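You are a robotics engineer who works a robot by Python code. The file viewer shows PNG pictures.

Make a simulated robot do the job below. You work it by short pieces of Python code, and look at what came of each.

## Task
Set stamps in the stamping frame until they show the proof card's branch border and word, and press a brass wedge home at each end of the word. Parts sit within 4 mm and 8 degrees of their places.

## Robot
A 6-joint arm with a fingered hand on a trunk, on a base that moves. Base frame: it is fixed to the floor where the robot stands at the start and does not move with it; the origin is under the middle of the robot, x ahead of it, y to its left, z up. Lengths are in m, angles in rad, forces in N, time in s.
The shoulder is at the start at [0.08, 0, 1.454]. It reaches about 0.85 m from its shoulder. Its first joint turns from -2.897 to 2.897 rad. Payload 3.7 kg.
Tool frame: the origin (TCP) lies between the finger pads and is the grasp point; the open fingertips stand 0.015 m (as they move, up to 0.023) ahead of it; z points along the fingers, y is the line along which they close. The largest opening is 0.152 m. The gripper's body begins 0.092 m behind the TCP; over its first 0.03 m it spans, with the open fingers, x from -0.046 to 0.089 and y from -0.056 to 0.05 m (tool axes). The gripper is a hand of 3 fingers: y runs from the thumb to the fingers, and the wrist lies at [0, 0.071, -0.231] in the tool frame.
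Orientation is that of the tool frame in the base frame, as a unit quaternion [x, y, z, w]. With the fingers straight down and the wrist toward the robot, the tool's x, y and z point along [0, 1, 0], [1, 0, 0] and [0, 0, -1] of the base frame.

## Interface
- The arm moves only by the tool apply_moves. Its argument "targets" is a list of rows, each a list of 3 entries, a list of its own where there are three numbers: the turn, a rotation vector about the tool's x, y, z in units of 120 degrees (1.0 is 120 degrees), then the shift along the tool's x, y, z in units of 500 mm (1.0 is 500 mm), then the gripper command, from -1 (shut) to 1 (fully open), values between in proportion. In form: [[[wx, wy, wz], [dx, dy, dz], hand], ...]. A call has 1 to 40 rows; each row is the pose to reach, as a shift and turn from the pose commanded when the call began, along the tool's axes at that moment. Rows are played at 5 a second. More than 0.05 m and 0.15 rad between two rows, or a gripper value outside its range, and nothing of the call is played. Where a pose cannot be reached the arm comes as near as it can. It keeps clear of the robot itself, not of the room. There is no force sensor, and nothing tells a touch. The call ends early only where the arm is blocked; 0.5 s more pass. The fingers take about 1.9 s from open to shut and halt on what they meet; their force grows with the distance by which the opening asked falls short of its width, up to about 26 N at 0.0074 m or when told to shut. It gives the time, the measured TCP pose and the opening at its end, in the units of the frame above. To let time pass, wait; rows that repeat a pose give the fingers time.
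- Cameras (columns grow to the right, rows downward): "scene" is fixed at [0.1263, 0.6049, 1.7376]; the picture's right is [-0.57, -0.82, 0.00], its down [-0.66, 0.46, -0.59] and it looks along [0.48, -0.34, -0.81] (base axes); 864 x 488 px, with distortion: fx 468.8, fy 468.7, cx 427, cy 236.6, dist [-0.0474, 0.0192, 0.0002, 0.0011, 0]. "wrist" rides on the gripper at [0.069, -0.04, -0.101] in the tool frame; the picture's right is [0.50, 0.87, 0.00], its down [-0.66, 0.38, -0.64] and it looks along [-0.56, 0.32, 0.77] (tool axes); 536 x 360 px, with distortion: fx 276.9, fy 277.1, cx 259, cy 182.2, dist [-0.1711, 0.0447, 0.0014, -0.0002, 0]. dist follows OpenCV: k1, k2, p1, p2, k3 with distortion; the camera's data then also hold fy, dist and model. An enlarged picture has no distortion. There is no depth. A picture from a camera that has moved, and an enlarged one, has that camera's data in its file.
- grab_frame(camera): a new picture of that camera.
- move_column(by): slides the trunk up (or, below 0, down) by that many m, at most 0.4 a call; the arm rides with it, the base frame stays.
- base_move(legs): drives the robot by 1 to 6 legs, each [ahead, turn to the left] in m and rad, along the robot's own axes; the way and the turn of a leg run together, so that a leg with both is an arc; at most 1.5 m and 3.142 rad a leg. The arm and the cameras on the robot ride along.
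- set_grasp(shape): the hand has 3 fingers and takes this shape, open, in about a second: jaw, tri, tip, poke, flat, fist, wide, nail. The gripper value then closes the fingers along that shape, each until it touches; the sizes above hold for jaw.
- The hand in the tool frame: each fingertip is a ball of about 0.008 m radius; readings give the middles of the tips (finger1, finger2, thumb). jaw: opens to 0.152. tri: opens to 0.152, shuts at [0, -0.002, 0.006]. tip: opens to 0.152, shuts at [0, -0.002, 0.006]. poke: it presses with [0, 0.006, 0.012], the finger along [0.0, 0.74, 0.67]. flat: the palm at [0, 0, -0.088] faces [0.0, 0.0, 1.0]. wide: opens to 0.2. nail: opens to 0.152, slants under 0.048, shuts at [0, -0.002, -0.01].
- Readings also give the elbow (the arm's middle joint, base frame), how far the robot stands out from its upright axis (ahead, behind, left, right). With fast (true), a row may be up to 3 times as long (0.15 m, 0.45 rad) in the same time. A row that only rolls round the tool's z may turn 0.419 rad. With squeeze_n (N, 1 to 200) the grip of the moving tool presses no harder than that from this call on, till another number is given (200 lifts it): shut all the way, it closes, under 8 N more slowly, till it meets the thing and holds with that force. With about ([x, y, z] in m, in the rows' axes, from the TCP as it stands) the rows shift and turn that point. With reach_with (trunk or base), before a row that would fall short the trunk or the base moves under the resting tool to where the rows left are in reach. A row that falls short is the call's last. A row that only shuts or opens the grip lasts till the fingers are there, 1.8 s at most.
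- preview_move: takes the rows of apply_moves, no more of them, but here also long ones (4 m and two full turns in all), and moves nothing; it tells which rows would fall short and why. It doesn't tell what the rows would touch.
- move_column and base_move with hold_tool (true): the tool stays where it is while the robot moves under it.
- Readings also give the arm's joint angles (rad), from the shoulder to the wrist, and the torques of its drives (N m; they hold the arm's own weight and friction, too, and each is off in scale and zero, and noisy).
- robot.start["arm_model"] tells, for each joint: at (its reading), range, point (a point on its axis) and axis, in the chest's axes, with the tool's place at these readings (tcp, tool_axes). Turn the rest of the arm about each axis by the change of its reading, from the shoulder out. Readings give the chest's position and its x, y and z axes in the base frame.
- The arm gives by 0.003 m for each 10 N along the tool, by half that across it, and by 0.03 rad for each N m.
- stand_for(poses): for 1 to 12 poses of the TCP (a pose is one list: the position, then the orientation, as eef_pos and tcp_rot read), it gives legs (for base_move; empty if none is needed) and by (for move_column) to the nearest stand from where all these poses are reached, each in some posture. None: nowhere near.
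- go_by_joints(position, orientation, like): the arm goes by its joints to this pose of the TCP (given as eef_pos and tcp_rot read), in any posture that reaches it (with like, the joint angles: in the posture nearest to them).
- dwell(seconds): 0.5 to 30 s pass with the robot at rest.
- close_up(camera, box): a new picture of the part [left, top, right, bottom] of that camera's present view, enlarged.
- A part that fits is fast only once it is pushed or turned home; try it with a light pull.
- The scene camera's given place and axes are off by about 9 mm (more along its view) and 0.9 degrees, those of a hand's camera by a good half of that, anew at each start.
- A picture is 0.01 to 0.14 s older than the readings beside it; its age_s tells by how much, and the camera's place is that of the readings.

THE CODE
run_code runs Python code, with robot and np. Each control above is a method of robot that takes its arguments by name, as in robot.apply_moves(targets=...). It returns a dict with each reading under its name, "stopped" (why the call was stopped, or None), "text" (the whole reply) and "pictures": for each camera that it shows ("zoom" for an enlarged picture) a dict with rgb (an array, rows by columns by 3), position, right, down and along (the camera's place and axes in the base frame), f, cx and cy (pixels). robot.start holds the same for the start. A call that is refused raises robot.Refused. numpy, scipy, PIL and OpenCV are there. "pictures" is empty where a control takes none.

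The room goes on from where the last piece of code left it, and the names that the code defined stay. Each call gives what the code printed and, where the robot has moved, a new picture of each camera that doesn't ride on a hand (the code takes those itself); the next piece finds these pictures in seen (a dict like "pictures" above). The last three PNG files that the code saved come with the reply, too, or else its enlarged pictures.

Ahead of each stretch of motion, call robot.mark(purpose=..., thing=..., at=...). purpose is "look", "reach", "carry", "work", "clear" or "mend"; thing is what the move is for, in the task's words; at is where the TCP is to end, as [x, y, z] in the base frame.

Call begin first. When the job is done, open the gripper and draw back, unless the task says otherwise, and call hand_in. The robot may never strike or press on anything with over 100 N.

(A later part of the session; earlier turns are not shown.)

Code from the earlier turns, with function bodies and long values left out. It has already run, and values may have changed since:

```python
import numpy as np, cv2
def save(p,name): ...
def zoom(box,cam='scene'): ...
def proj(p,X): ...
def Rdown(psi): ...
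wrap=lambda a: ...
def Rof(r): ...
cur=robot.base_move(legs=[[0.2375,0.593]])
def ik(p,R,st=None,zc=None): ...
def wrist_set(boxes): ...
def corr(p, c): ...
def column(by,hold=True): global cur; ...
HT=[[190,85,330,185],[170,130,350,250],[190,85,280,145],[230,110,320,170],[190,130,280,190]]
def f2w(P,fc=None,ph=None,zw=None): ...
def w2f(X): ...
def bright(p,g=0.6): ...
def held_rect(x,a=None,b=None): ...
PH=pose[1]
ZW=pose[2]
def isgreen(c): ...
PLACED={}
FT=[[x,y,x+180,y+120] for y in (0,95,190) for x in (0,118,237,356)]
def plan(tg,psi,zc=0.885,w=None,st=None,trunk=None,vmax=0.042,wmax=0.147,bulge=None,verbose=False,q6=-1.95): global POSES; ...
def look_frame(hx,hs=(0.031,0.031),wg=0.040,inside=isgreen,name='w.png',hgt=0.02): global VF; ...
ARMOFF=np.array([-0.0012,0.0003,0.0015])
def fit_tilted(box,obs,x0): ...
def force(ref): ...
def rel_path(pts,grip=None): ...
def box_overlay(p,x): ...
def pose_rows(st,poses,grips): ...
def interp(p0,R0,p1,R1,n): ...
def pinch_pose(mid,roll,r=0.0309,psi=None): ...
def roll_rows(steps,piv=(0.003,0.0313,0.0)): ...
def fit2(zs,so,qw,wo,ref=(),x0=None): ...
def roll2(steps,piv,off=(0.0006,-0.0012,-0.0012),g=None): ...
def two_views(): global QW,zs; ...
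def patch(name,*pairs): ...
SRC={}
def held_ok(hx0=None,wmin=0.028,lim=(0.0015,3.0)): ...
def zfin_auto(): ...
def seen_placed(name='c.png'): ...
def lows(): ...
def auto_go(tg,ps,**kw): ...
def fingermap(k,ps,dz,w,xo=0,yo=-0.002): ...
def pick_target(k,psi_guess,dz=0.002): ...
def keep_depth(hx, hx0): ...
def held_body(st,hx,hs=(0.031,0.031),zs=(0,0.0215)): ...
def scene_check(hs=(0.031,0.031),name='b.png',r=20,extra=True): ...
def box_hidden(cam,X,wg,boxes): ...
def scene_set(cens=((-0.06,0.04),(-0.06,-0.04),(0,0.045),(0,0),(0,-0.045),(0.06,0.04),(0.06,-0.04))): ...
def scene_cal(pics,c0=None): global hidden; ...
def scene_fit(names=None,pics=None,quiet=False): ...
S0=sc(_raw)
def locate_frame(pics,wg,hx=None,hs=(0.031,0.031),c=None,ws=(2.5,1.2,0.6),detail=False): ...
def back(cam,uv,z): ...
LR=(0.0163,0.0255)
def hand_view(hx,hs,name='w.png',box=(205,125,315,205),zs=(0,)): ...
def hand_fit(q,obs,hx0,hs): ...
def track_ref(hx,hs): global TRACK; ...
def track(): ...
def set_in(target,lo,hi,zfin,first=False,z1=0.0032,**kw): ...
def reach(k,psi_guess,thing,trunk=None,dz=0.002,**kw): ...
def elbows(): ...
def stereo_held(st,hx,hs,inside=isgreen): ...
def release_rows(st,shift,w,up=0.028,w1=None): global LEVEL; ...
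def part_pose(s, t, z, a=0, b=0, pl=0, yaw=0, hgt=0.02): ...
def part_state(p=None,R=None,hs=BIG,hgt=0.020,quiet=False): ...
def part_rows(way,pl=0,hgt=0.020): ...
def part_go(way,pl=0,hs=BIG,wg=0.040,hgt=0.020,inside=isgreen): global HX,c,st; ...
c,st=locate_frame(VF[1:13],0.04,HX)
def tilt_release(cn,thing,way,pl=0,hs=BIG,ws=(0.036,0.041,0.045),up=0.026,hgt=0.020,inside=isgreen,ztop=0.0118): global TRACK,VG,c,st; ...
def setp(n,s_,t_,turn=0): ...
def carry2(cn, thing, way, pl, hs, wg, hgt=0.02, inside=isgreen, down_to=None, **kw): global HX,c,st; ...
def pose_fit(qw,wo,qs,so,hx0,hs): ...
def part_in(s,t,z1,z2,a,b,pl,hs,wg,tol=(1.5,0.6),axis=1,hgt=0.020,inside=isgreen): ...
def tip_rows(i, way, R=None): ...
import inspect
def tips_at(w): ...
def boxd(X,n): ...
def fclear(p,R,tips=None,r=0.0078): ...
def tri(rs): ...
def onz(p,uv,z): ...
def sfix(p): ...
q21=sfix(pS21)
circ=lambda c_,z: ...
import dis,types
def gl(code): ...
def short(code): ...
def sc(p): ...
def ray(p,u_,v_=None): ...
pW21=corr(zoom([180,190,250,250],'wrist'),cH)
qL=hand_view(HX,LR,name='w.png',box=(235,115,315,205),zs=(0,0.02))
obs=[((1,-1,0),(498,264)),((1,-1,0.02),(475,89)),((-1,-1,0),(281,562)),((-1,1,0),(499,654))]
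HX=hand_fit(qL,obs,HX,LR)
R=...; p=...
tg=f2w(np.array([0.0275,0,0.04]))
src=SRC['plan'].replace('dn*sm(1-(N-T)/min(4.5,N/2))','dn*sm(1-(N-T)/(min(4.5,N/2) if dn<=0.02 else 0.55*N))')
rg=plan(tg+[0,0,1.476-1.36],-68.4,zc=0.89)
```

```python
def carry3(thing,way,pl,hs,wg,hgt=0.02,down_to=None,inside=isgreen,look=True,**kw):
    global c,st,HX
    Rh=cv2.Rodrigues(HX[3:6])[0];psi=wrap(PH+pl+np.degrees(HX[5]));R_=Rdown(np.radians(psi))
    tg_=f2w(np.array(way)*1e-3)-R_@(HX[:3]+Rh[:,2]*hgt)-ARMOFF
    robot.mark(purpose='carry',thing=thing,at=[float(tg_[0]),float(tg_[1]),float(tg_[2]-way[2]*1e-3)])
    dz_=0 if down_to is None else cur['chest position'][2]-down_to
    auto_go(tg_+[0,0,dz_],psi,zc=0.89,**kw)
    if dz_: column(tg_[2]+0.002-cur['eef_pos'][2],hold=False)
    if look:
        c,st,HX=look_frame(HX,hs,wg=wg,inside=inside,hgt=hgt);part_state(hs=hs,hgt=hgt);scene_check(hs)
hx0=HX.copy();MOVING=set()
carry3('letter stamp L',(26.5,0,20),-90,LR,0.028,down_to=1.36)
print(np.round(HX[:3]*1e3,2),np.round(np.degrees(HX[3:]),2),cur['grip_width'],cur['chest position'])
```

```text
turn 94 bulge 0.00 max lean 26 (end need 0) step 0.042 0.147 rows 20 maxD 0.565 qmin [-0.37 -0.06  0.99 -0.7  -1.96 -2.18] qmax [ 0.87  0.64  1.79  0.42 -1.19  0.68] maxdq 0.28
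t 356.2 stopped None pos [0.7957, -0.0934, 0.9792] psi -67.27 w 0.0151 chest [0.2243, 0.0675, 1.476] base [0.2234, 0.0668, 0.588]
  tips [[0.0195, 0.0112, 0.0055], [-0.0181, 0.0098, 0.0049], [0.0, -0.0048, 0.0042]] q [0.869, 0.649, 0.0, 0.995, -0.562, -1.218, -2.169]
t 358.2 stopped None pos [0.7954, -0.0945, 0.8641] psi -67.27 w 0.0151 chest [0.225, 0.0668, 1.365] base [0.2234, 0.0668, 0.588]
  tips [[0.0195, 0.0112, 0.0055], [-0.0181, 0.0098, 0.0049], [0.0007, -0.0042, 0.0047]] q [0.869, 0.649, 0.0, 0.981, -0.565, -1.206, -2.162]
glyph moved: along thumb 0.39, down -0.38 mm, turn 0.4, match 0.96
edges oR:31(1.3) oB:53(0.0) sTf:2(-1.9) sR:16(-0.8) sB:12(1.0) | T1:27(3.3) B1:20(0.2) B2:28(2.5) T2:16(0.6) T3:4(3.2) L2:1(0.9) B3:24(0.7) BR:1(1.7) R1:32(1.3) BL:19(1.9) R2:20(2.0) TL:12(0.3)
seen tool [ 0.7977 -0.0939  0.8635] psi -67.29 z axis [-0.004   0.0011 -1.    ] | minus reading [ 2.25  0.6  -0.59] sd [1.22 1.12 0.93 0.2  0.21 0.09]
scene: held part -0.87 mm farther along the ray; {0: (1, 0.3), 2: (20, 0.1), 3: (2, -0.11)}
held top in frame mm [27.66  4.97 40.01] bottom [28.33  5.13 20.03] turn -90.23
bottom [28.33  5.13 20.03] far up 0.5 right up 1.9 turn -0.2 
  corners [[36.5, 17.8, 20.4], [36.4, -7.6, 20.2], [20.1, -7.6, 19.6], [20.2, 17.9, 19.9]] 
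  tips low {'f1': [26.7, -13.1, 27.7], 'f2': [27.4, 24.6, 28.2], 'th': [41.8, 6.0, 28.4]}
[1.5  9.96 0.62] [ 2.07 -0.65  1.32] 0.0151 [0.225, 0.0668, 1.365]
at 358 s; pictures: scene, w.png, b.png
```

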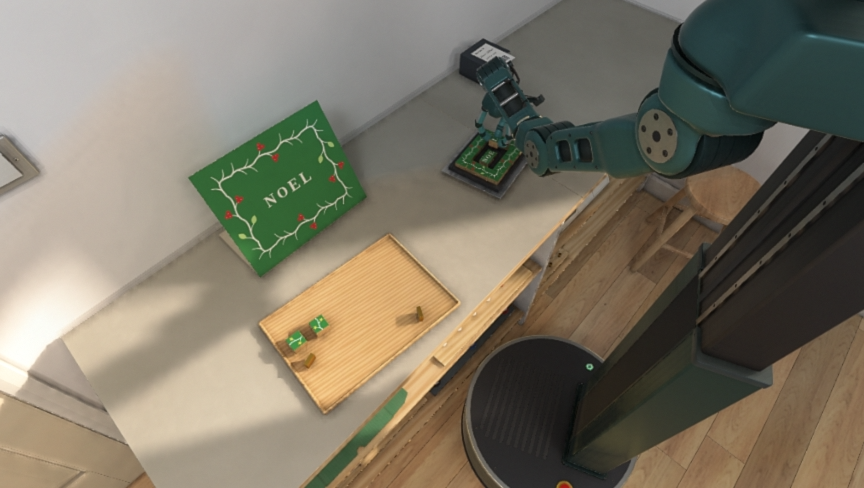

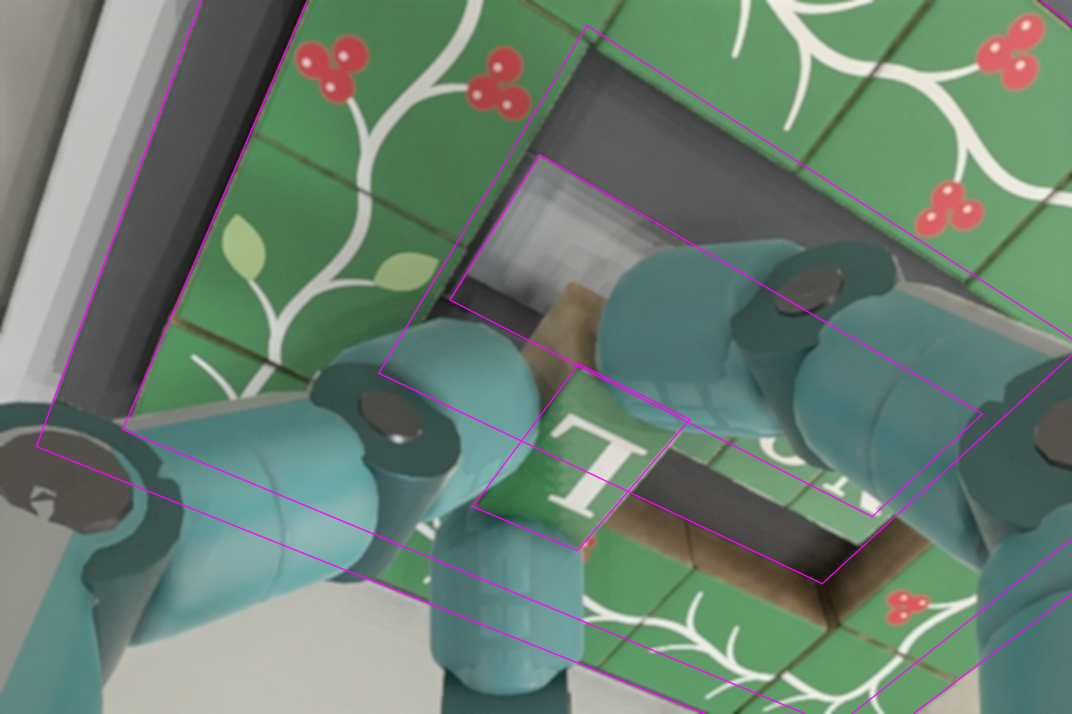

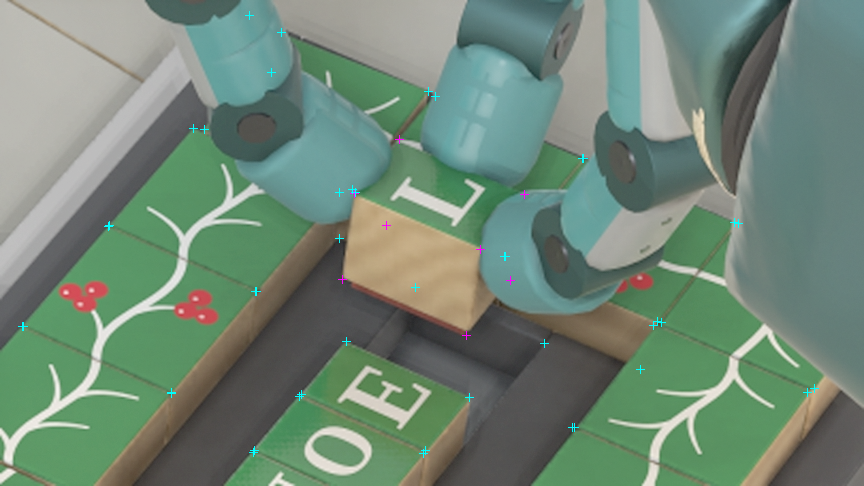

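```python
qL=hand_view(HX,LR,name='w.png',box=(235,115,315,205),zs=(0,0.02))
qS=scene_check(LR,name='b.png',r=10)
for c_ in pose_fit.__code__.co_consts:
    if isinstance(c_,types.CodeType): short(c_)
short(pose_fit.__code__)
```

```text
COPY_F: MAKE_C:x MAKE_C:Rh G:cv2 ATTR:Rodrigues + NULL|self DEREF:x CONST:3 CONST:6 BINARY: CALL: CONST:0 BINARY: STORE_:Rh FAST:Rh FAST:hs FAST:x BUILD_: CONST:<code object <lambda> at 0x7f5a7c14da70, file "code156", line 5> MAKE_F: SET_FU:closure STORE:Pt G:np ATTR:concatenate + NULL|self DEREF:wo GET_IT: FAST_A:k FAST_A:uv SWAP: BUILD_: SWAP: GET_IT: FOR_IT:to L2 UNPACK: STORE_:k, uv G:pdist + NULL DEREF:cam G:np ATTR:array + NULL|self FAST:uv G:float CALL: FAST:Pt FAST:k CALL: CALL: CONST:0.00015 BINARY:/ LIST_A: JUMP_B:to L1 END_FO: POP_TO: SWAP: STORE:uv STORE:k DEREF:so GET_IT: FAST_A:k FAST_A:uv SWAP: BUILD_: SWAP: GET_IT: FOR_IT:to L4 UNPACK: STORE_:k, uv G:pdist + NULL DEREF:qs G:np ATTR:array + NULL|self FAST:uv G:float CALL: DEREF:t DEREF:R FAST:Pt FAST:k CALL: BINARY:@ BINARY:+ CALL: CONST:0.0003 BINARY:/ LIST_A: JUMP_B:to L3 END_FO: POP_TO: SWAP: STORE:uv STORE:k BINARY:+ DEREF:x DEREF:hx0 BINARY:- G:np ATTR:array + NULL|self BUILD_: CONST:(0.0015, 0.0015, 0.0015, 0.06, 0.06, 0.06) LIST_E: CALL: BINARY:/ BUILD_: BINARY:+ CALL: RETURN: SWAP: POP_TO: SWAP: STORE:uv STORE:k RERAIS: SWAP: POP_TO: SWAP: STORE:uv STORE:k RERAIS:
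MAKE_C:wo MAKE_C:qs MAKE_C:so MAKE_C:hx0 MAKE_C:hs MAKE_C:R MAKE_C:cam MAKE_C:t G:tcam + NULL FAST:qw G:CW CALL: STORE_:cam G:Rof + NULL G:st CALL: STORE_:R G:np ATTR:array + NULL|self G:st CONST:'eef_pos' BINARY: CALL: STORE_:t FAST:R FAST:cam FAST:hs FAST:hx0 FAST:qs FAST:so FAST:t FAST:wo BUILD_: CONST:<code object fn at 0x559c5b9c0070, file "code156", line 4> MAKE_F: SET_FU:closure STORE:fn G:least_squares + NULL FAST:fn DEREF:hx0 CONST:0.001 CONST:('x_scale',) CALL_K: STORE:r, r ATTR:x STORE:x G:print + NULL CONST:'held mm' G:np ATTR:round + NULL|self FAST:x CONST:None CONST:3 BINARY: CONST:1000.0 BINARY:* CONST:2 CALL: CONST:'deg' G:np ATTR:round + NULL|self G:np ATTR:degrees + NULL|self FAST:x CONST:3 CONST:None BINARY: CALL: CONST:2 CALL: CONST:'max res %.1f' G:abs + NULL FAST:r ATTR:fun CALL: ATTR:max + NULL|self CALL: BINARY:% CALL: POP_TO: FAST:x RETURN:
at 358 s; pictures: w.png, b.png
```

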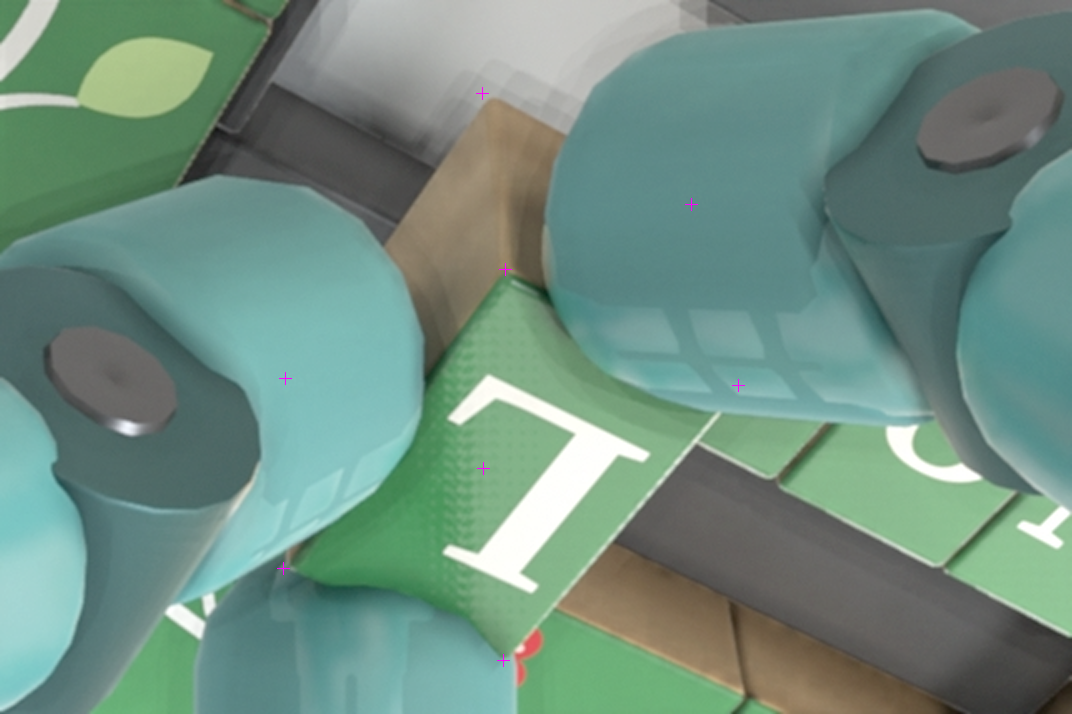

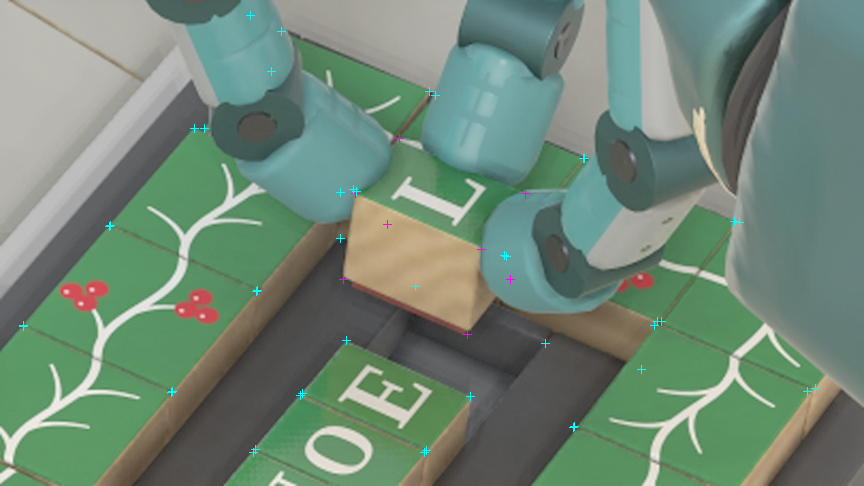

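```python
wo_=[((1,-1,0),(508,272)),((1,-1,0.02),(492,96)),((-1,-1,0),(287,570)),((-1,1,0),(503,660))]
so_=[((-1,1,0),(356,194)),((-1,1,0.02),(344,278)),((1,1,0.02),(471,328)),((-1,-1,0),(399,141))]
HX=pose_fit(qL,wo_,qS,so_,HX,LR);track_ref(HX,LR);part_state(hs=LR)
for b_ in (11,13,15):
  for z_ in (0.5,-0.5):
    p,R=part_pose(26,0,z_,0,b_,pl=-90);print(b_,z_,fclear(p,R),[fclear(p,R,tips_at(w_))['th'] for w_ in (0.012,0.016,0.02,0.028)],fclear(p,R,tips_at(0.034)))
    part_state(p,R,hs=LR)
```

```text
held mm [ 1.48 10.15  0.46] deg [1.12 0.73 1.05] max res 1.3
bottom [27.81  4.66 20.18] far up -0.9 right up 1.0 turn 0.0 
  corners [[36.0, 17.4, 20.1], [36.0, -8.1, 20.5], [19.7, -8.1, 20.2], [19.7, 17.4, 19.8]] 
  tips low {'f1': [26.7, -13.1, 27.7], 'f2': [27.4, 24.6, 28.2], 'th': [41.8, 6.0, 28.4]}
11 0.5 {'f1': ('E', np.float64(3.4)), 'f2': ('E', np.float64(5.1)), 'th': ('R2', np.float64(5.3))} [('R2', np.float64(-0.3)), ('R2', np.float64(-0.1)), ('R2', np.float64(0.2)), ('R2', np.float64(0.9))] {'f1': ('B3', np.float64(3.2)), 'f2': ('T3', np.float64(1.0)), 'th': ('R2', np.float64(1.4))}
bottom [26.  -0.   0.5] far up 0.0 right up 11.0 turn -0.0 
  corners [[34.0, 12.8, 2.1], [34.0, -12.8, 2.1], [18.0, -12.8, -1.1], [18.0, 12.7, -1.1]] 
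  tips low {'f1': [22.4, -18.0, 7.3], 'f2': [22.9, 19.6, 8.5], 'th': [37.0, 1.1, 10.9]}
11 -0.5 {'f1': ('E', np.float64(3.2)), 'f2': ('T3', np.float64(4.7)), 'th': ('R2', np.float64(4.8))} [('R2', np.float64(-1.3)), ('R2', np.float64(-1.1)), ('R2', np.float64(-0.8)), ('R2', np.float64(-0.1))] {'f1': ('B3', np.float64(2.6)), 'f2': ('T3', np.float64(0.5)), 'th': ('R2', np.float64(0.4))}
bottom [26.  -0.  -0.5] far up 0.0 right up 11.0 turn -0.0 
  corners [[34.0, 12.8, 1.1], [34.0, -12.8, 1.1], [18.0, -12.8, -2.1], [18.0, 12.7, -2.1]] 
  tips low {'f1': [22.4, -18.0, 6.3], 'f2': [22.9, 19.6, 7.5], 'th': [37.0, 1.1, 9.9]}
13 0.5 {'f1': ('E', np.float64(3.0)), 'f2': ('E', np.float64(4.6)), 'th': ('R2', np.float64(6.0))} [('R2', np.float64(0.5)), ('R2', np.float64(0.7)), ('R2', np.float64(1.1)), ('R2', np.float64(1.9))] {'f1': ('B3', np.float64(3.1)), 'f2': ('T3', np.float64(0.9)), 'th': ('R2', np.float64(2.5))}
bottom [26.   0.   0.5] far up 0.0 right up 13.0 turn -0.0 
  corners [[33.9, 12.7, 2.3], [33.9, -12.7, 2.3], [18.1, -12.8, -1.3], [18.1, 12.8, -1.3]] 
  tips low {'f1': [21.9, -18.0, 7.2], 'f2': [22.4, 19.6, 8.4], 'th': [36.4, 1.1, 11.3]}
13 -0.5 {'f1': ('E', np.float64(2.7)), 'f2': ('E', np.float64(4.3)), 'th': ('R2', np.float64(5.5))} [('R2', np.float64(-0.4)), ('R2', np.float64(-0.3)), ('R2', np.float64(0.1)), ('R2', np.float64(0.9))] {'f1': ('B3', np.float64(2.5)), 'f2': ('T3', np.float64(0.4)), 'th': ('R2', np.float64(1.5))}
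bottom [26.   0.  -0.5] far up 0.0 right up 13.0 turn -0.0 
  corners [[33.9, 12.7, 1.3], [33.9, -12.7, 1.3], [18.1, -12.8, -2.3], [18.1, 12.8, -2.3]] 
  tips low {'f1': [21.9, -18.0, 6.2], 'f2': [22.4, 19.6, 7.4], 'th': [36.4, 1.1, 10.3]}
15 0.5 {'f1': ('E', np.float64(2.5)), 'f2': ('E', np.float64(4.2)), 'th': ('R2', np.float64(6.8))} [('R2', np.float64(1.4)), ('R2', np.float64(1.5)), ('R2', np.float64(1.9)), ('R2', np.float64(2.9))] {'f1': ('B3', np.float64(2.9)), 'f2': ('T3', np.float64(0.8)), 'th': ('R2', np.float64(3.6))}
bottom [26.   0.   0.5] far up 0.0 right up 15.0 turn -0.0 
  corners [[33.9, 12.8, 2.6], [33.9, -12.7, 2.6], [18.1, -12.7, -1.6], [18.1, 12.8, -1.6]] 
  tips low {'f1': [21.4, -18.0, 7.0], 'f2': [21.8, 19.6, 8.2], 'th': [35.8, 1.1, 11.6]}
15 -0.5 {'f1': ('E', np.float64(2.3)), 'f2': ('E', np.float64(3.9)), 'th': ('R2', np.float64(6.3))} [('R2', np.float64(0.4)), ('R2', np.float64(0.5)), ('R2', np.float64(0.9)), ('R2', np.float64(1.9))] {'f1': ('B3', np.float64(2.4)), 'f2': ('T3', np.float64(0.3)), 'th': ('R2', np.float64(2.6))}
bottom [26.   0.  -0.5] far up 0.0 right up 15.0 turn -0.0 
  corners [[33.9, 12.8, 1.6], [33.9, -12.7, 1.6], [18.1, -12.7, -2.6], [18.1, 12.8, -2.6]] 
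  tips low {'f1': [21.4, -18.0, 6.0], 'f2': [21.8, 19.6, 7.2], 'th': [35.8, 1.1, 10.6]}
at 358 s; pictures: 2670_zoom.png
```

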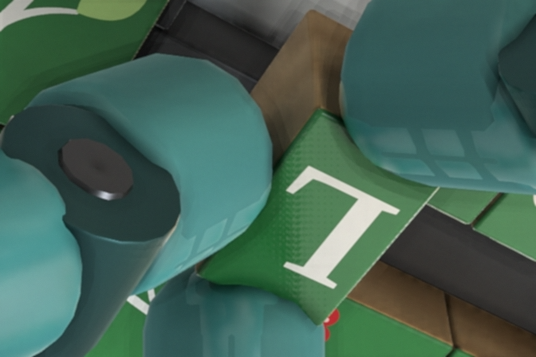

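```python
hx0=HX.copy()
part_go([(27.2,1.5,15.5,0,5),(26.8,0.2,10.5,0,11),(26.5,0,6.3,0,14.5)],pl=-90,hs=LR,wg=0.028)
print(np.round(HX[:3]*1e3,2),np.round(np.degrees(HX[3:]),2))
qL=hand_view(HX,LR,name='a.png',box=(235,115,315,205),zs=(0,0.02))
```

```text
rows 3 maxD 0.558 qmin [ 0.78  0.51  1.05 -0.82 -1.18 -2.12] qmax [ 0.85  0.59  1.11 -0.63 -1.13 -1.98] maxdq 0.12
t 359.3 stopped None pos [0.7883, -0.0883, 0.8527] psi -67.30 w 0.0153 chest [0.2251, 0.0668, 1.365] base [0.2234, 0.0668, 0.588]
  tips [[0.0195, 0.0112, 0.0055], [-0.0181, 0.0098, 0.0049], [0.0007, -0.0042, 0.0047]] q [0.777, 0.499, 0.0, 1.119, -0.824, -1.136, -1.986]
glyph moved: along thumb 0.02, down -0.08 mm, turn -0.0, match 1.00
edges oR:42(0.4) oL:2(-0.1) sB:8(0.2) | T1:17(0.7) B1:11(0.4) B2:19(4.0) T2:8(1.0) T3:6(0.3) L2:2(0.8) B3:35(1.1) N:8(1.6) BR:12(3.3) R1:29(0.6) BL:18(1.5) O:14(1.6) E:16(0.9) R2:17(0.5) TL:13(2.4)
seen tool [ 0.7901 -0.0892  0.8508] psi -67.16 z axis [ 0.0931 -0.2158 -0.972 ] | minus reading [ 1.83 -0.93 -1.89] sd [1.09 0.97 0.75 0.16 0.19 0.07]
scene: held part 0.23 mm farther along the ray; {2: (13, -0.01)}
held top in frame mm [20.67 -0.18 24.94] bottom [25.75 -0.29  5.6 ] turn -89.82
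force about [-2. -1. -1.]
bottom [25.75 -0.29  5.6 ] far up -0.3 right up 14.7 turn 0.1 
  corners [[33.6, 12.5, 7.6], [33.6, -13.0, 7.7], [17.9, -13.1, 3.6], [17.8, 12.4, 3.5]] 
  tips low {'f1': [21.3, -18.3, 12.4], 'f2': [21.7, 19.3, 13.4], 'th': [35.7, 0.8, 16.8]}
[ 1.36 10.26  0.56] [1.12 0.73 1.02]
at 359 s; pictures: scene, w.png, b.png, a.png
```

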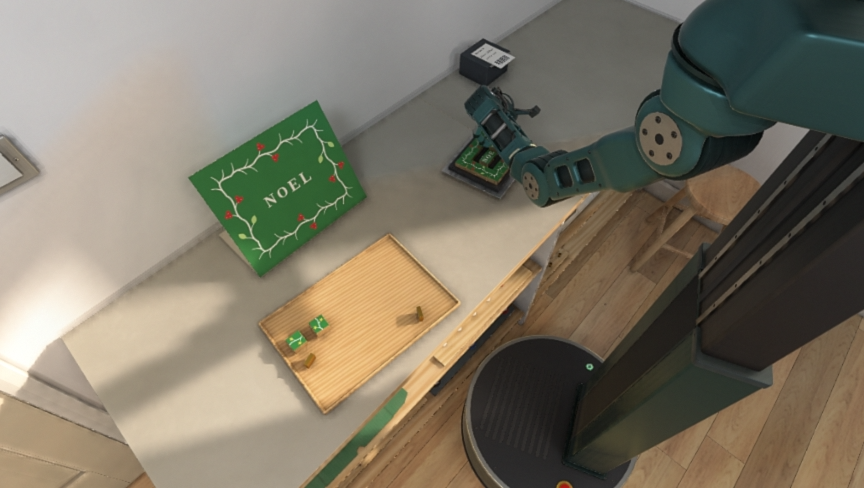

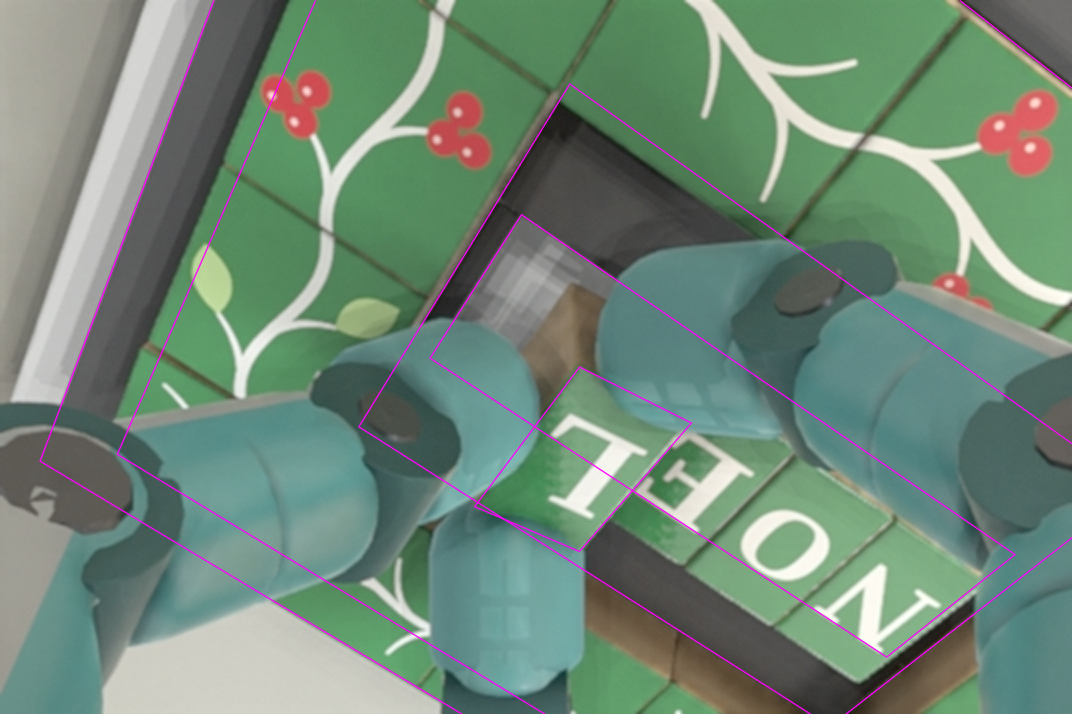

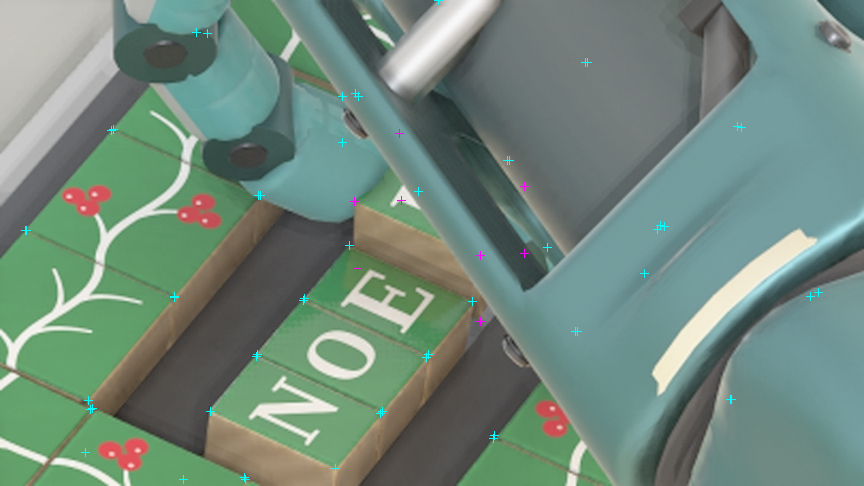

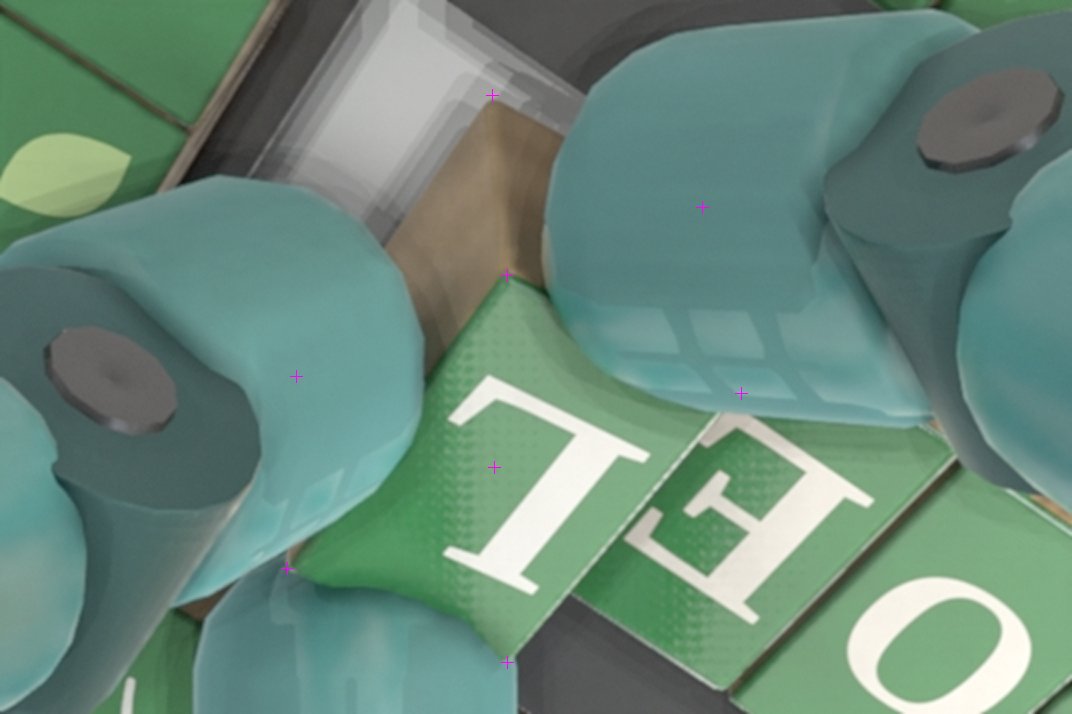

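```python
held_ok(hx0,wmin=0.01);hx0=HX.copy()
part_go([(26.3,0.0,2.6,0,14.7),(26.6,0,0.1,0,14.7)],pl=-90,hs=LR,wg=0.028)
print(np.round(HX[:3]*1e3,2),np.round(np.degrees(HX[3:]),2))
p,R=np.array(st['eef_pos']),Rof(st);print(fclear(p,R),[fclear(p,R,tips_at(w_))['th'] for w_ in (0.012,0.016,0.02,0.028)],fclear(p,R,tips_at(0.034)))
qL=hand_view(HX,LR,name='a.png',box=(235,115,315,205),zs=(0,0.02))
```

```text
rows 2 maxD 0.555 qmin [ 0.78  0.5   1.08 -0.84 -1.12 -1.97] qmax [ 0.78  0.51  1.09 -0.83 -1.11 -1.96] maxdq 0.01
t 360.2 stopped None pos [0.7888, -0.0911, 0.8476] psi -67.33 w 0.0153 chest [0.2253, 0.0669, 1.365] base [0.2234, 0.0668, 0.588]
  tips [[0.0195, 0.0112, 0.0055], [-0.0181, 0.0098, 0.0049], [0.0007, -0.0042, 0.0047]] q [0.784, 0.497, 0.0, 1.105, -0.827, -1.114, -1.967]
glyph moved: along thumb 0.04, down -0.08 mm, turn -0.0, match 1.00
edges oR:41(0.3) sB:4(0.6) | T1:17(0.8) B1:9(0.2) B2:20(4.4) T2:8(0.5) T3:7(0.2) L2:1(0.5) B3:36(0.9) N:8(1.6) BR:13(3.3) R1:31(0.8) BL:22(1.2) O:10(1.7) E:22(1.0) R2:14(0.5) TL:11(1.5)
seen tool [ 0.7906 -0.0909  0.8459] psi -67.32 z axis [ 0.1049 -0.2128 -0.9714] | minus reading [ 1.81  0.18 -1.68] sd [1.05 0.98 0.76 0.16 0.17 0.07]
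scene: held part 0.37 mm farther along the ray; {2: (16, -0.02)}
held top in frame mm [22.37 -0.26 19.91] bottom [27.48 -0.13  0.57] turn -90.02
force about [-1.  3.  3.]
bottom [27.48 -0.13  0.57] far up 0.4 right up 14.8 turn 0.0 
  corners [[35.3, 12.6, 2.7], [35.4, -12.9, 2.6], [19.6, -12.9, -1.6], [19.6, 12.6, -1.4]] 
  tips low {'f1': [23.1, -18.4, 7.2], 'f2': [23.5, 19.2, 8.7], 'th': [37.4, 0.7, 11.9]}
[ 1.29 10.32  0.65] [1.12 0.73 1.04]
{'f1': ('E', np.float64(4.2)), 'f2': ('E', np.float64(5.3)), 'th': ('R2', np.float64(5.5))} [('R2', np.float64(1.3)), ('R2', np.float64(1.7)), ('R2', np.float64(2.1)), ('R2', np.float64(3.1))] {'f1': ('B3', np.float64(2.7)), 'f2': ('T3', np.float64(1.4)), 'th': ('R2', np.float64(3.8))}
at 360 s; pictures: scene, w.png, b.png, a.png
```

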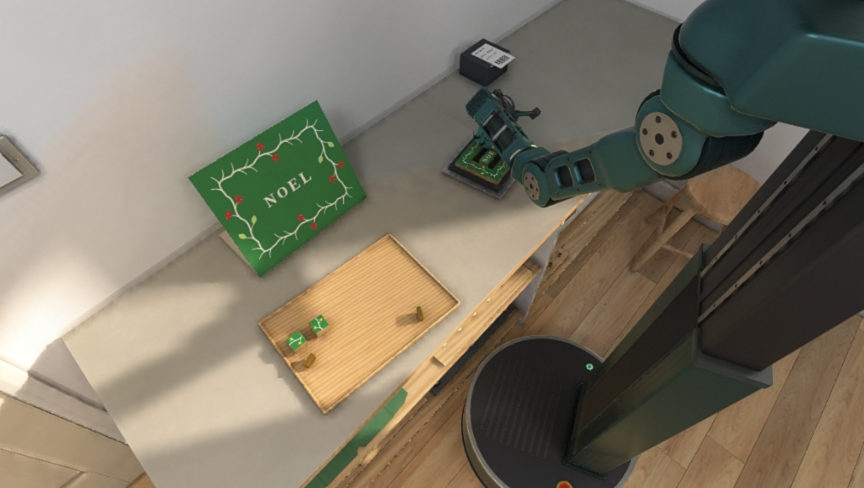

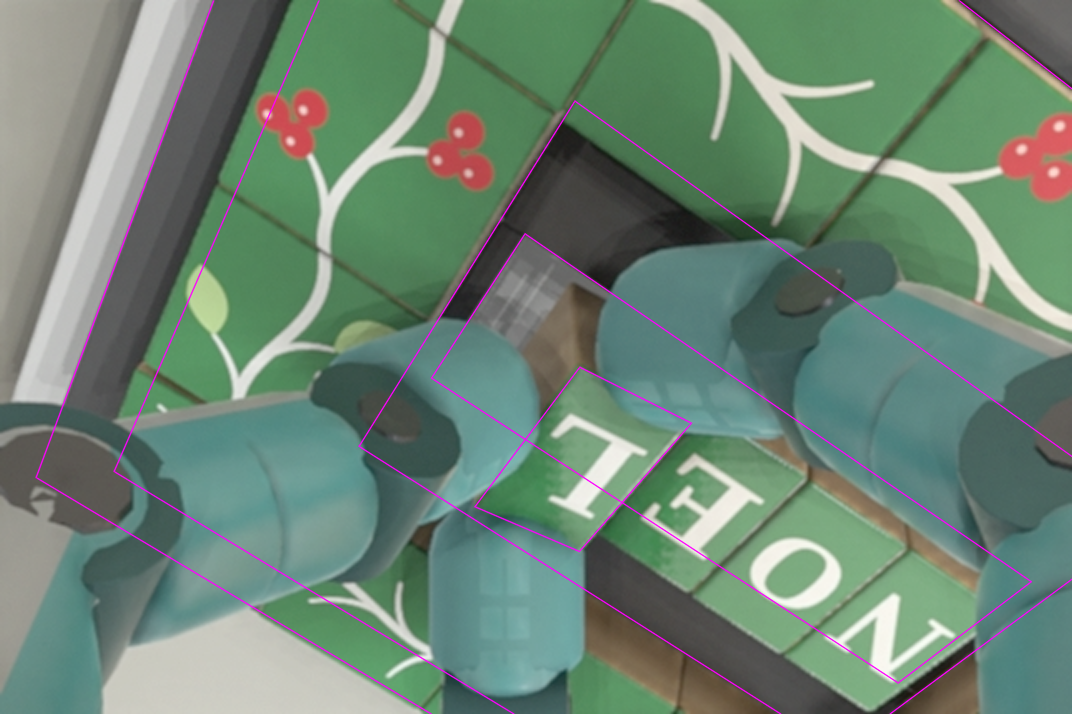

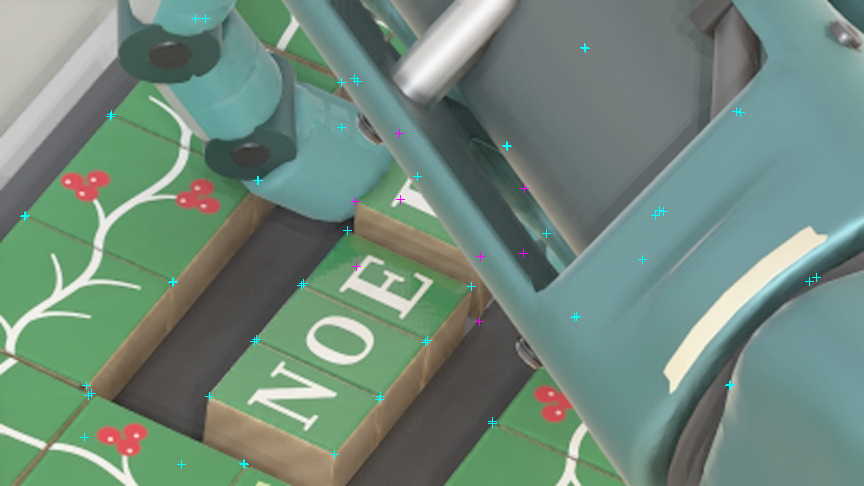

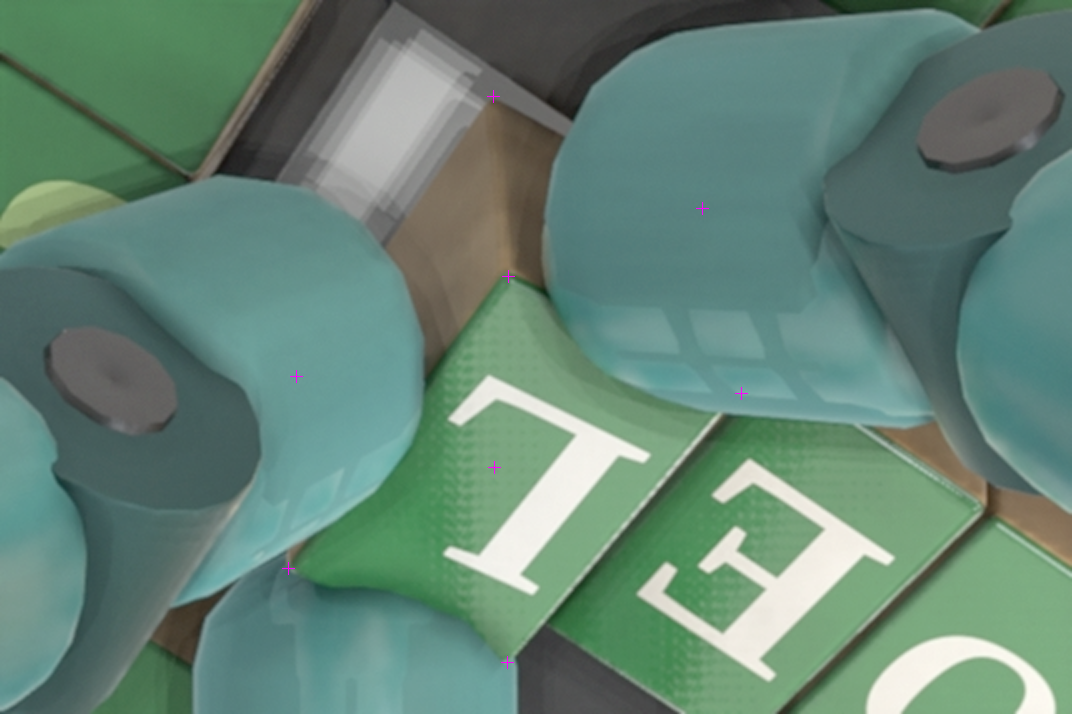

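```python
held_ok(hx0,wmin=0.01)
tilt_release('L','letter stamp L',[(26.2,-0.05,0.1,0.3,14.8)],pl=-90,hs=LR,ws=(0.029,0.033,0.037))
_=scene_fit(['N','O','E','L','R1','R2'])
```

```text
t 362.9 stopped None pos [0.7892, -0.0895, 0.8747] psi -68.57 w 0.0371 chest [0.225, 0.0668, 1.365] base [0.2234, 0.0668, 0.588]
  tips [[0.0234, 0.0128, 0.0052], [-0.0229, 0.0127, 0.0054], [-0.0003, -0.0268, 0.0061]] q [0.862, 0.625, 0.0, 1.066, -0.56, -1.274, -2.173]
edges oR:36(0.9) sTf:1(-2.1) sR:6(-1.2) | T1:30(0.8) B1:22(1.0) B2:24(1.8) T2:21(1.1) T3:23(4.0) L2:6(1.8) B3:26(0.3) N:5(1.6) R1:30(1.2) BL:24(0.1) O:4(1.8) E:10(1.0) R2:26(1.4) TL:18(0.6)
seen tool [ 0.7908 -0.0891  0.8719] psi -68.41 z axis [-0.005   0.0021 -1.    ] | minus reading [ 1.59  0.41 -2.82] sd [1.17 1.13 0.9  0.22 0.22 0.08]
fit 0.7884 -0.0880 z 0.8353 ang -68.98 edges [ 0 54  9 48] med mm 0.037
L placed at mm [28.47  0.46] turn -0.7 free fit [28.68  0.19 12.37]
N [-29.14   0.12] turn -0.7 [58  0 84 75] 
O not seen
E not seen
L [28.5  0.3] turn -0.6 [ 0 40 17 35] 
R1 [ 63.99 -16.76] turn -0.2 [0 8 2 5] (kept old)
R2 [63.79 14.44] turn 0.2 [20 39  3 54]
at 363 s; pictures: scene, rel.png, b.png
```

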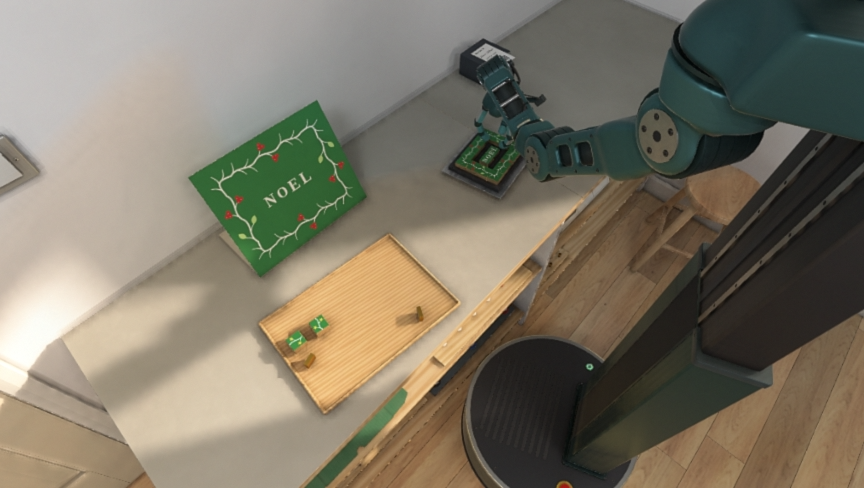

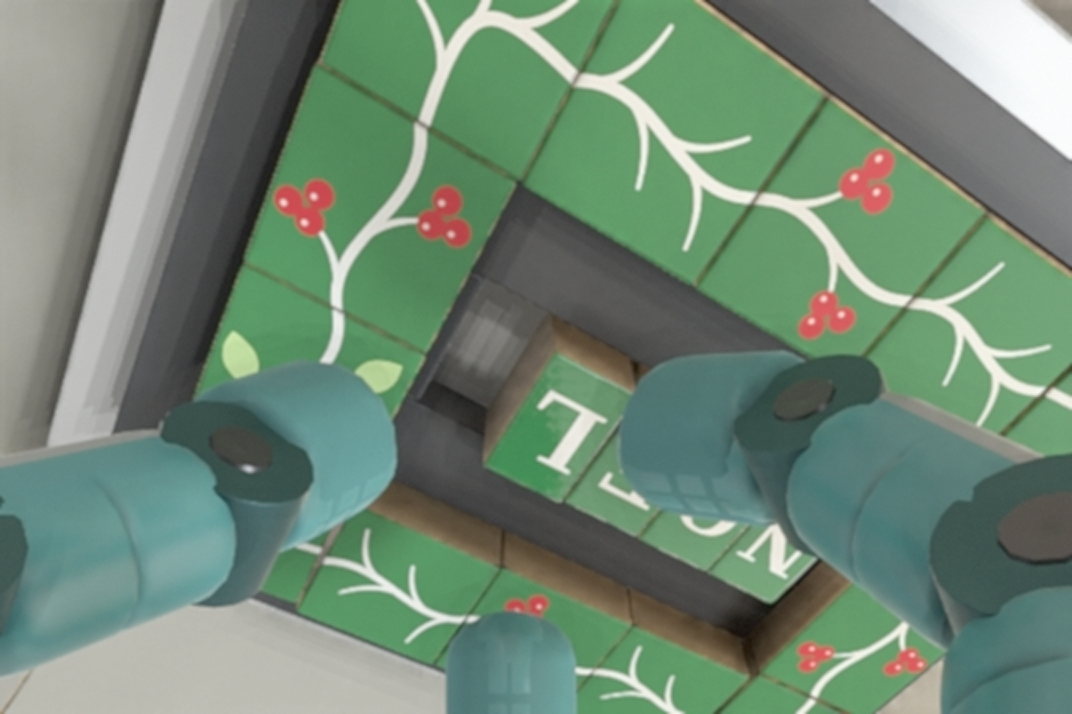

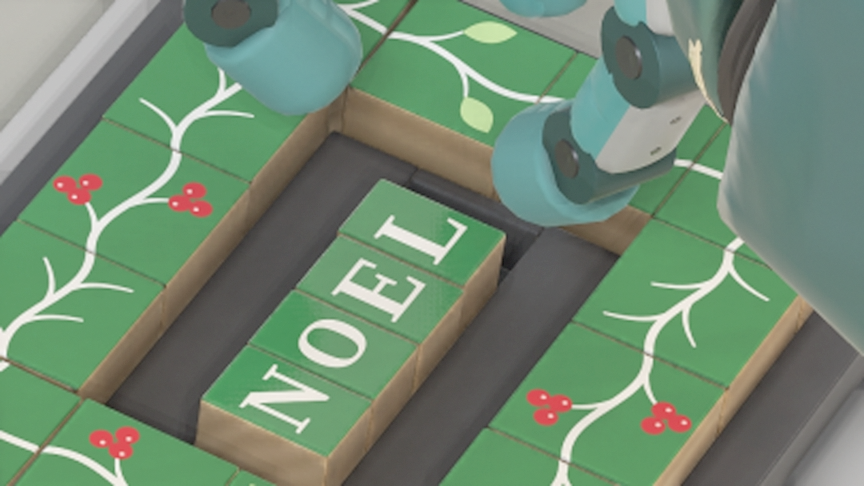

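```python
setp('L',22.3,0,0);PLACED['L'].update(a=0.0255,b=0.0163,ang=PH)
_=scene_fit(['L'])
uu,vv=proj(S0,f2w(np.array([0.0,0,0.008]))[None])[0]
qS=sc(bright(zoom([uu-20,vv-14,uu+20,vv+14]),0.6));save(qS,'b.png')
VG=wrist_set(FT+HT);c,st=locate_frame(VG[1:13],0.037)
qW=corr(bright(zoom([210,75,300,135],'wrist'),0.5),c)
qW['rgb']=cv2.resize(qW['rgb'],None,fx=2,fy=2,interpolation=cv2.INTER_CUBIC);qW.update(f=qW['f']*2,cx=qW['cx']*2+.5,cy=qW['cy']*2+.5);save(qW,'a.png')
```

```text
L [21.72  0.41] turn -0.6 [70 65 70  0] 
edges oR:35(1.0) sTf:2(-2.6) sR:7(-1.2) | T1:30(1.0) B1:22(0.8) B2:24(1.9) T2:20(1.2) T3:23(3.9) L2:6(2.0) B3:26(0.5) N:5(1.5) R1:30(1.2) BL:19(0.4) O:4(1.7) E:10(0.8) R2:25(1.1) TL:18(0.7) L:51(0.4)
seen tool [ 0.7908 -0.0891  0.8718] psi -68.43 z axis [-0.0048  0.0022 -1.    ] | minus reading [ 1.57  0.42 -2.88] sd [1.21 1.12 0.92 0.21 0.22 0.08]
at 363 s; pictures: b.png, a.png
```

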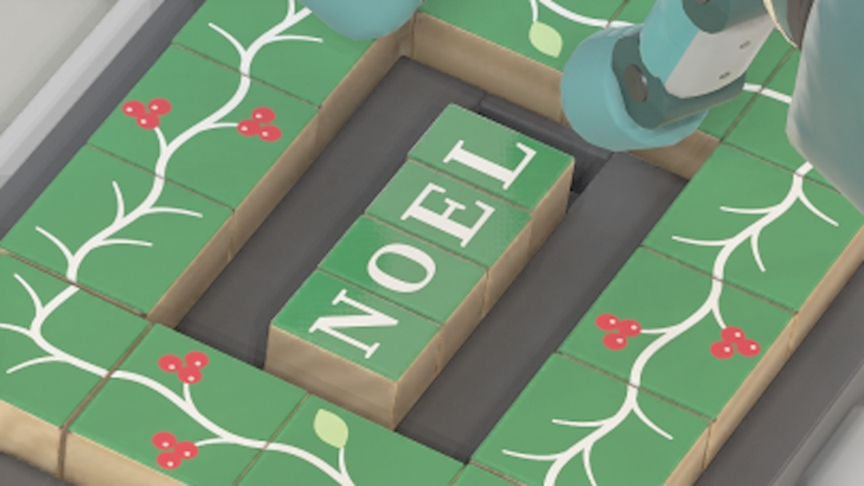

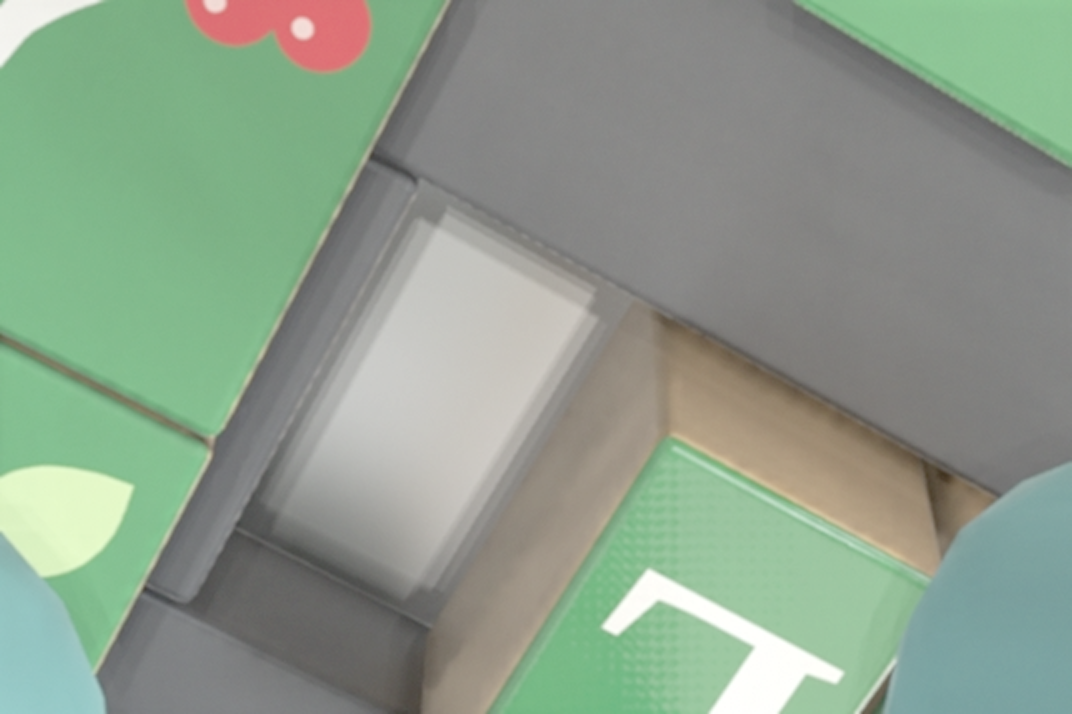

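```python
for uv in [(415,183),(186,602),(372,160),(655,314),(422,181),(143,593),(420,713)]:
    print(uv,[np.round(w2f(back(qW,uv,ZW+z))*1e3,1)[:2] for z in (0,-0.001,-0.002)])
for uv in [(238,528),(428,628)]:print(uv,[np.round(w2f(back(qW,uv,ZW+z))*1e3,1)[:2] for z in (-0.009,-0.0105,-0.012)])
for uv in [(672,436),(932,582)]:print(uv,np.round(w2f(back(qW,uv,ZW+0.0118))*1e3,1))
# wedge 21 from the side view and the fixed camera
w2=lambda a:((a[0]-.5)/2,(a[1]-.5)/2)
wc_=[(324,367),(446,326),(639,579),(522,611)];sc_=[(477,290),(419,306),(373,149),(432,133)]
T_=[]
for a_,b_ in zip(wc_,sc_):
    X_,e_=tri([ray(pW21,w2(a_)),ray(q21,b_)]);T_.append(X_);print(np.round(X_,4),round(e_*1e3,2))
print([round(np.linalg.norm(T_[i]-T_[(i+1)%4])*1e3,2) for i in range(4)],np.mean(T_,0))
n_=(T_[0]+T_[1]-T_[2]-T_[3]);n_[2]=0;n_/=np.linalg.norm(n_);m_=(T_[0]+T_[1])/2;e_=np.cross([0,0,1],n_);print(np.degrees(np.arctan2(-n_[1],-n_[0])))
for uv in [(324,367),(446,326),(363,182),(396,114),(470,90),(488,140)]:
    o_,d_=ray(pW21,w2(uv));X_=o_+d_*((m_-o_)@n_)/(d_@n_);print(uv,round((X_-m_)@e_*1e3,2),round((X_-m_)[2]*1e3,2))
m2=(T_[1]+T_[2])/2
for uv in [(446,326),(639,579),(659,390),(650,335),(488,140)]:
    o_,d_=ray(pW21,w2(uv));X_=o_+d_*((m2-o_)@e_)/(d_@e_);print(uv,round((X_-m2)@n_*1e3,2),round((X_-m2)[2]*1e3,2))
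```

```text
(415, 183) [array([ 44.1, -13. ]), array([ 44. , -12.6]), array([ 43.8, -12.3])]
(186, 602) [array([44.1, 13.2]), array([44. , 13.8]), array([43.8, 14.3])]
(372, 160) [array([ 46.5, -12.9]), array([ 46.3, -12.6]), array([ 46.2, -12.2])]
(655, 314) [array([ 30.5, -13.1]), array([ 30.2, -12.7]), array([ 30. , -12.3])]
(422, 181) [array([ 43.9, -13.2]), array([ 43.7, -12.9]), array([ 43.6, -12.5])]
(143, 593) [array([46.4, 13.9]), array([46.2, 14.4]), array([46.1, 15. ])]
(420, 713) [array([30., 13.]), array([29.8, 13.6]), array([29.6, 14.1])]
(238, 528) [array([42.2, 12.4]), array([42. , 13.1]), array([41.8, 13.9])]
(428, 628) [array([30.1, 12.7]), array([29.7, 13.4]), array([29.4, 14.1])]
(672, 436) [ 29.5 -12.4  11.8]
(932, 582) [ 14.4 -12.2  11.8]
[0.4912 0.3591 0.8314] 0.32
[0.4938 0.3672 0.8314] 0.24
[0.5176 0.3587 0.8316] 0.26
[0.5151 0.3503 0.8311] 0.32
[np.float64(8.47), np.float64(25.28), np.float64(8.82), np.float64(25.53)] [0.5044 0.3588 0.8314]
-19.87725873658215
(324, 367) 3.75 0.54
(446, 326) -4.4 0.08
(363, 182) 3.93 -15.2
(396, 114) 2.53 -20.91
(470, 90) -2.85 -21.02
(488, 140) -4.95 -15.57
(446, 326) 12.37 -0.15
(639, 579) -13.26 -0.23
(659, 390) -13.03 -16.09
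(650, 335) -10.99 -19.38
(488, 140) 11.61 -16.76
at 363 s; pictures: none, as the robot has not moved
```

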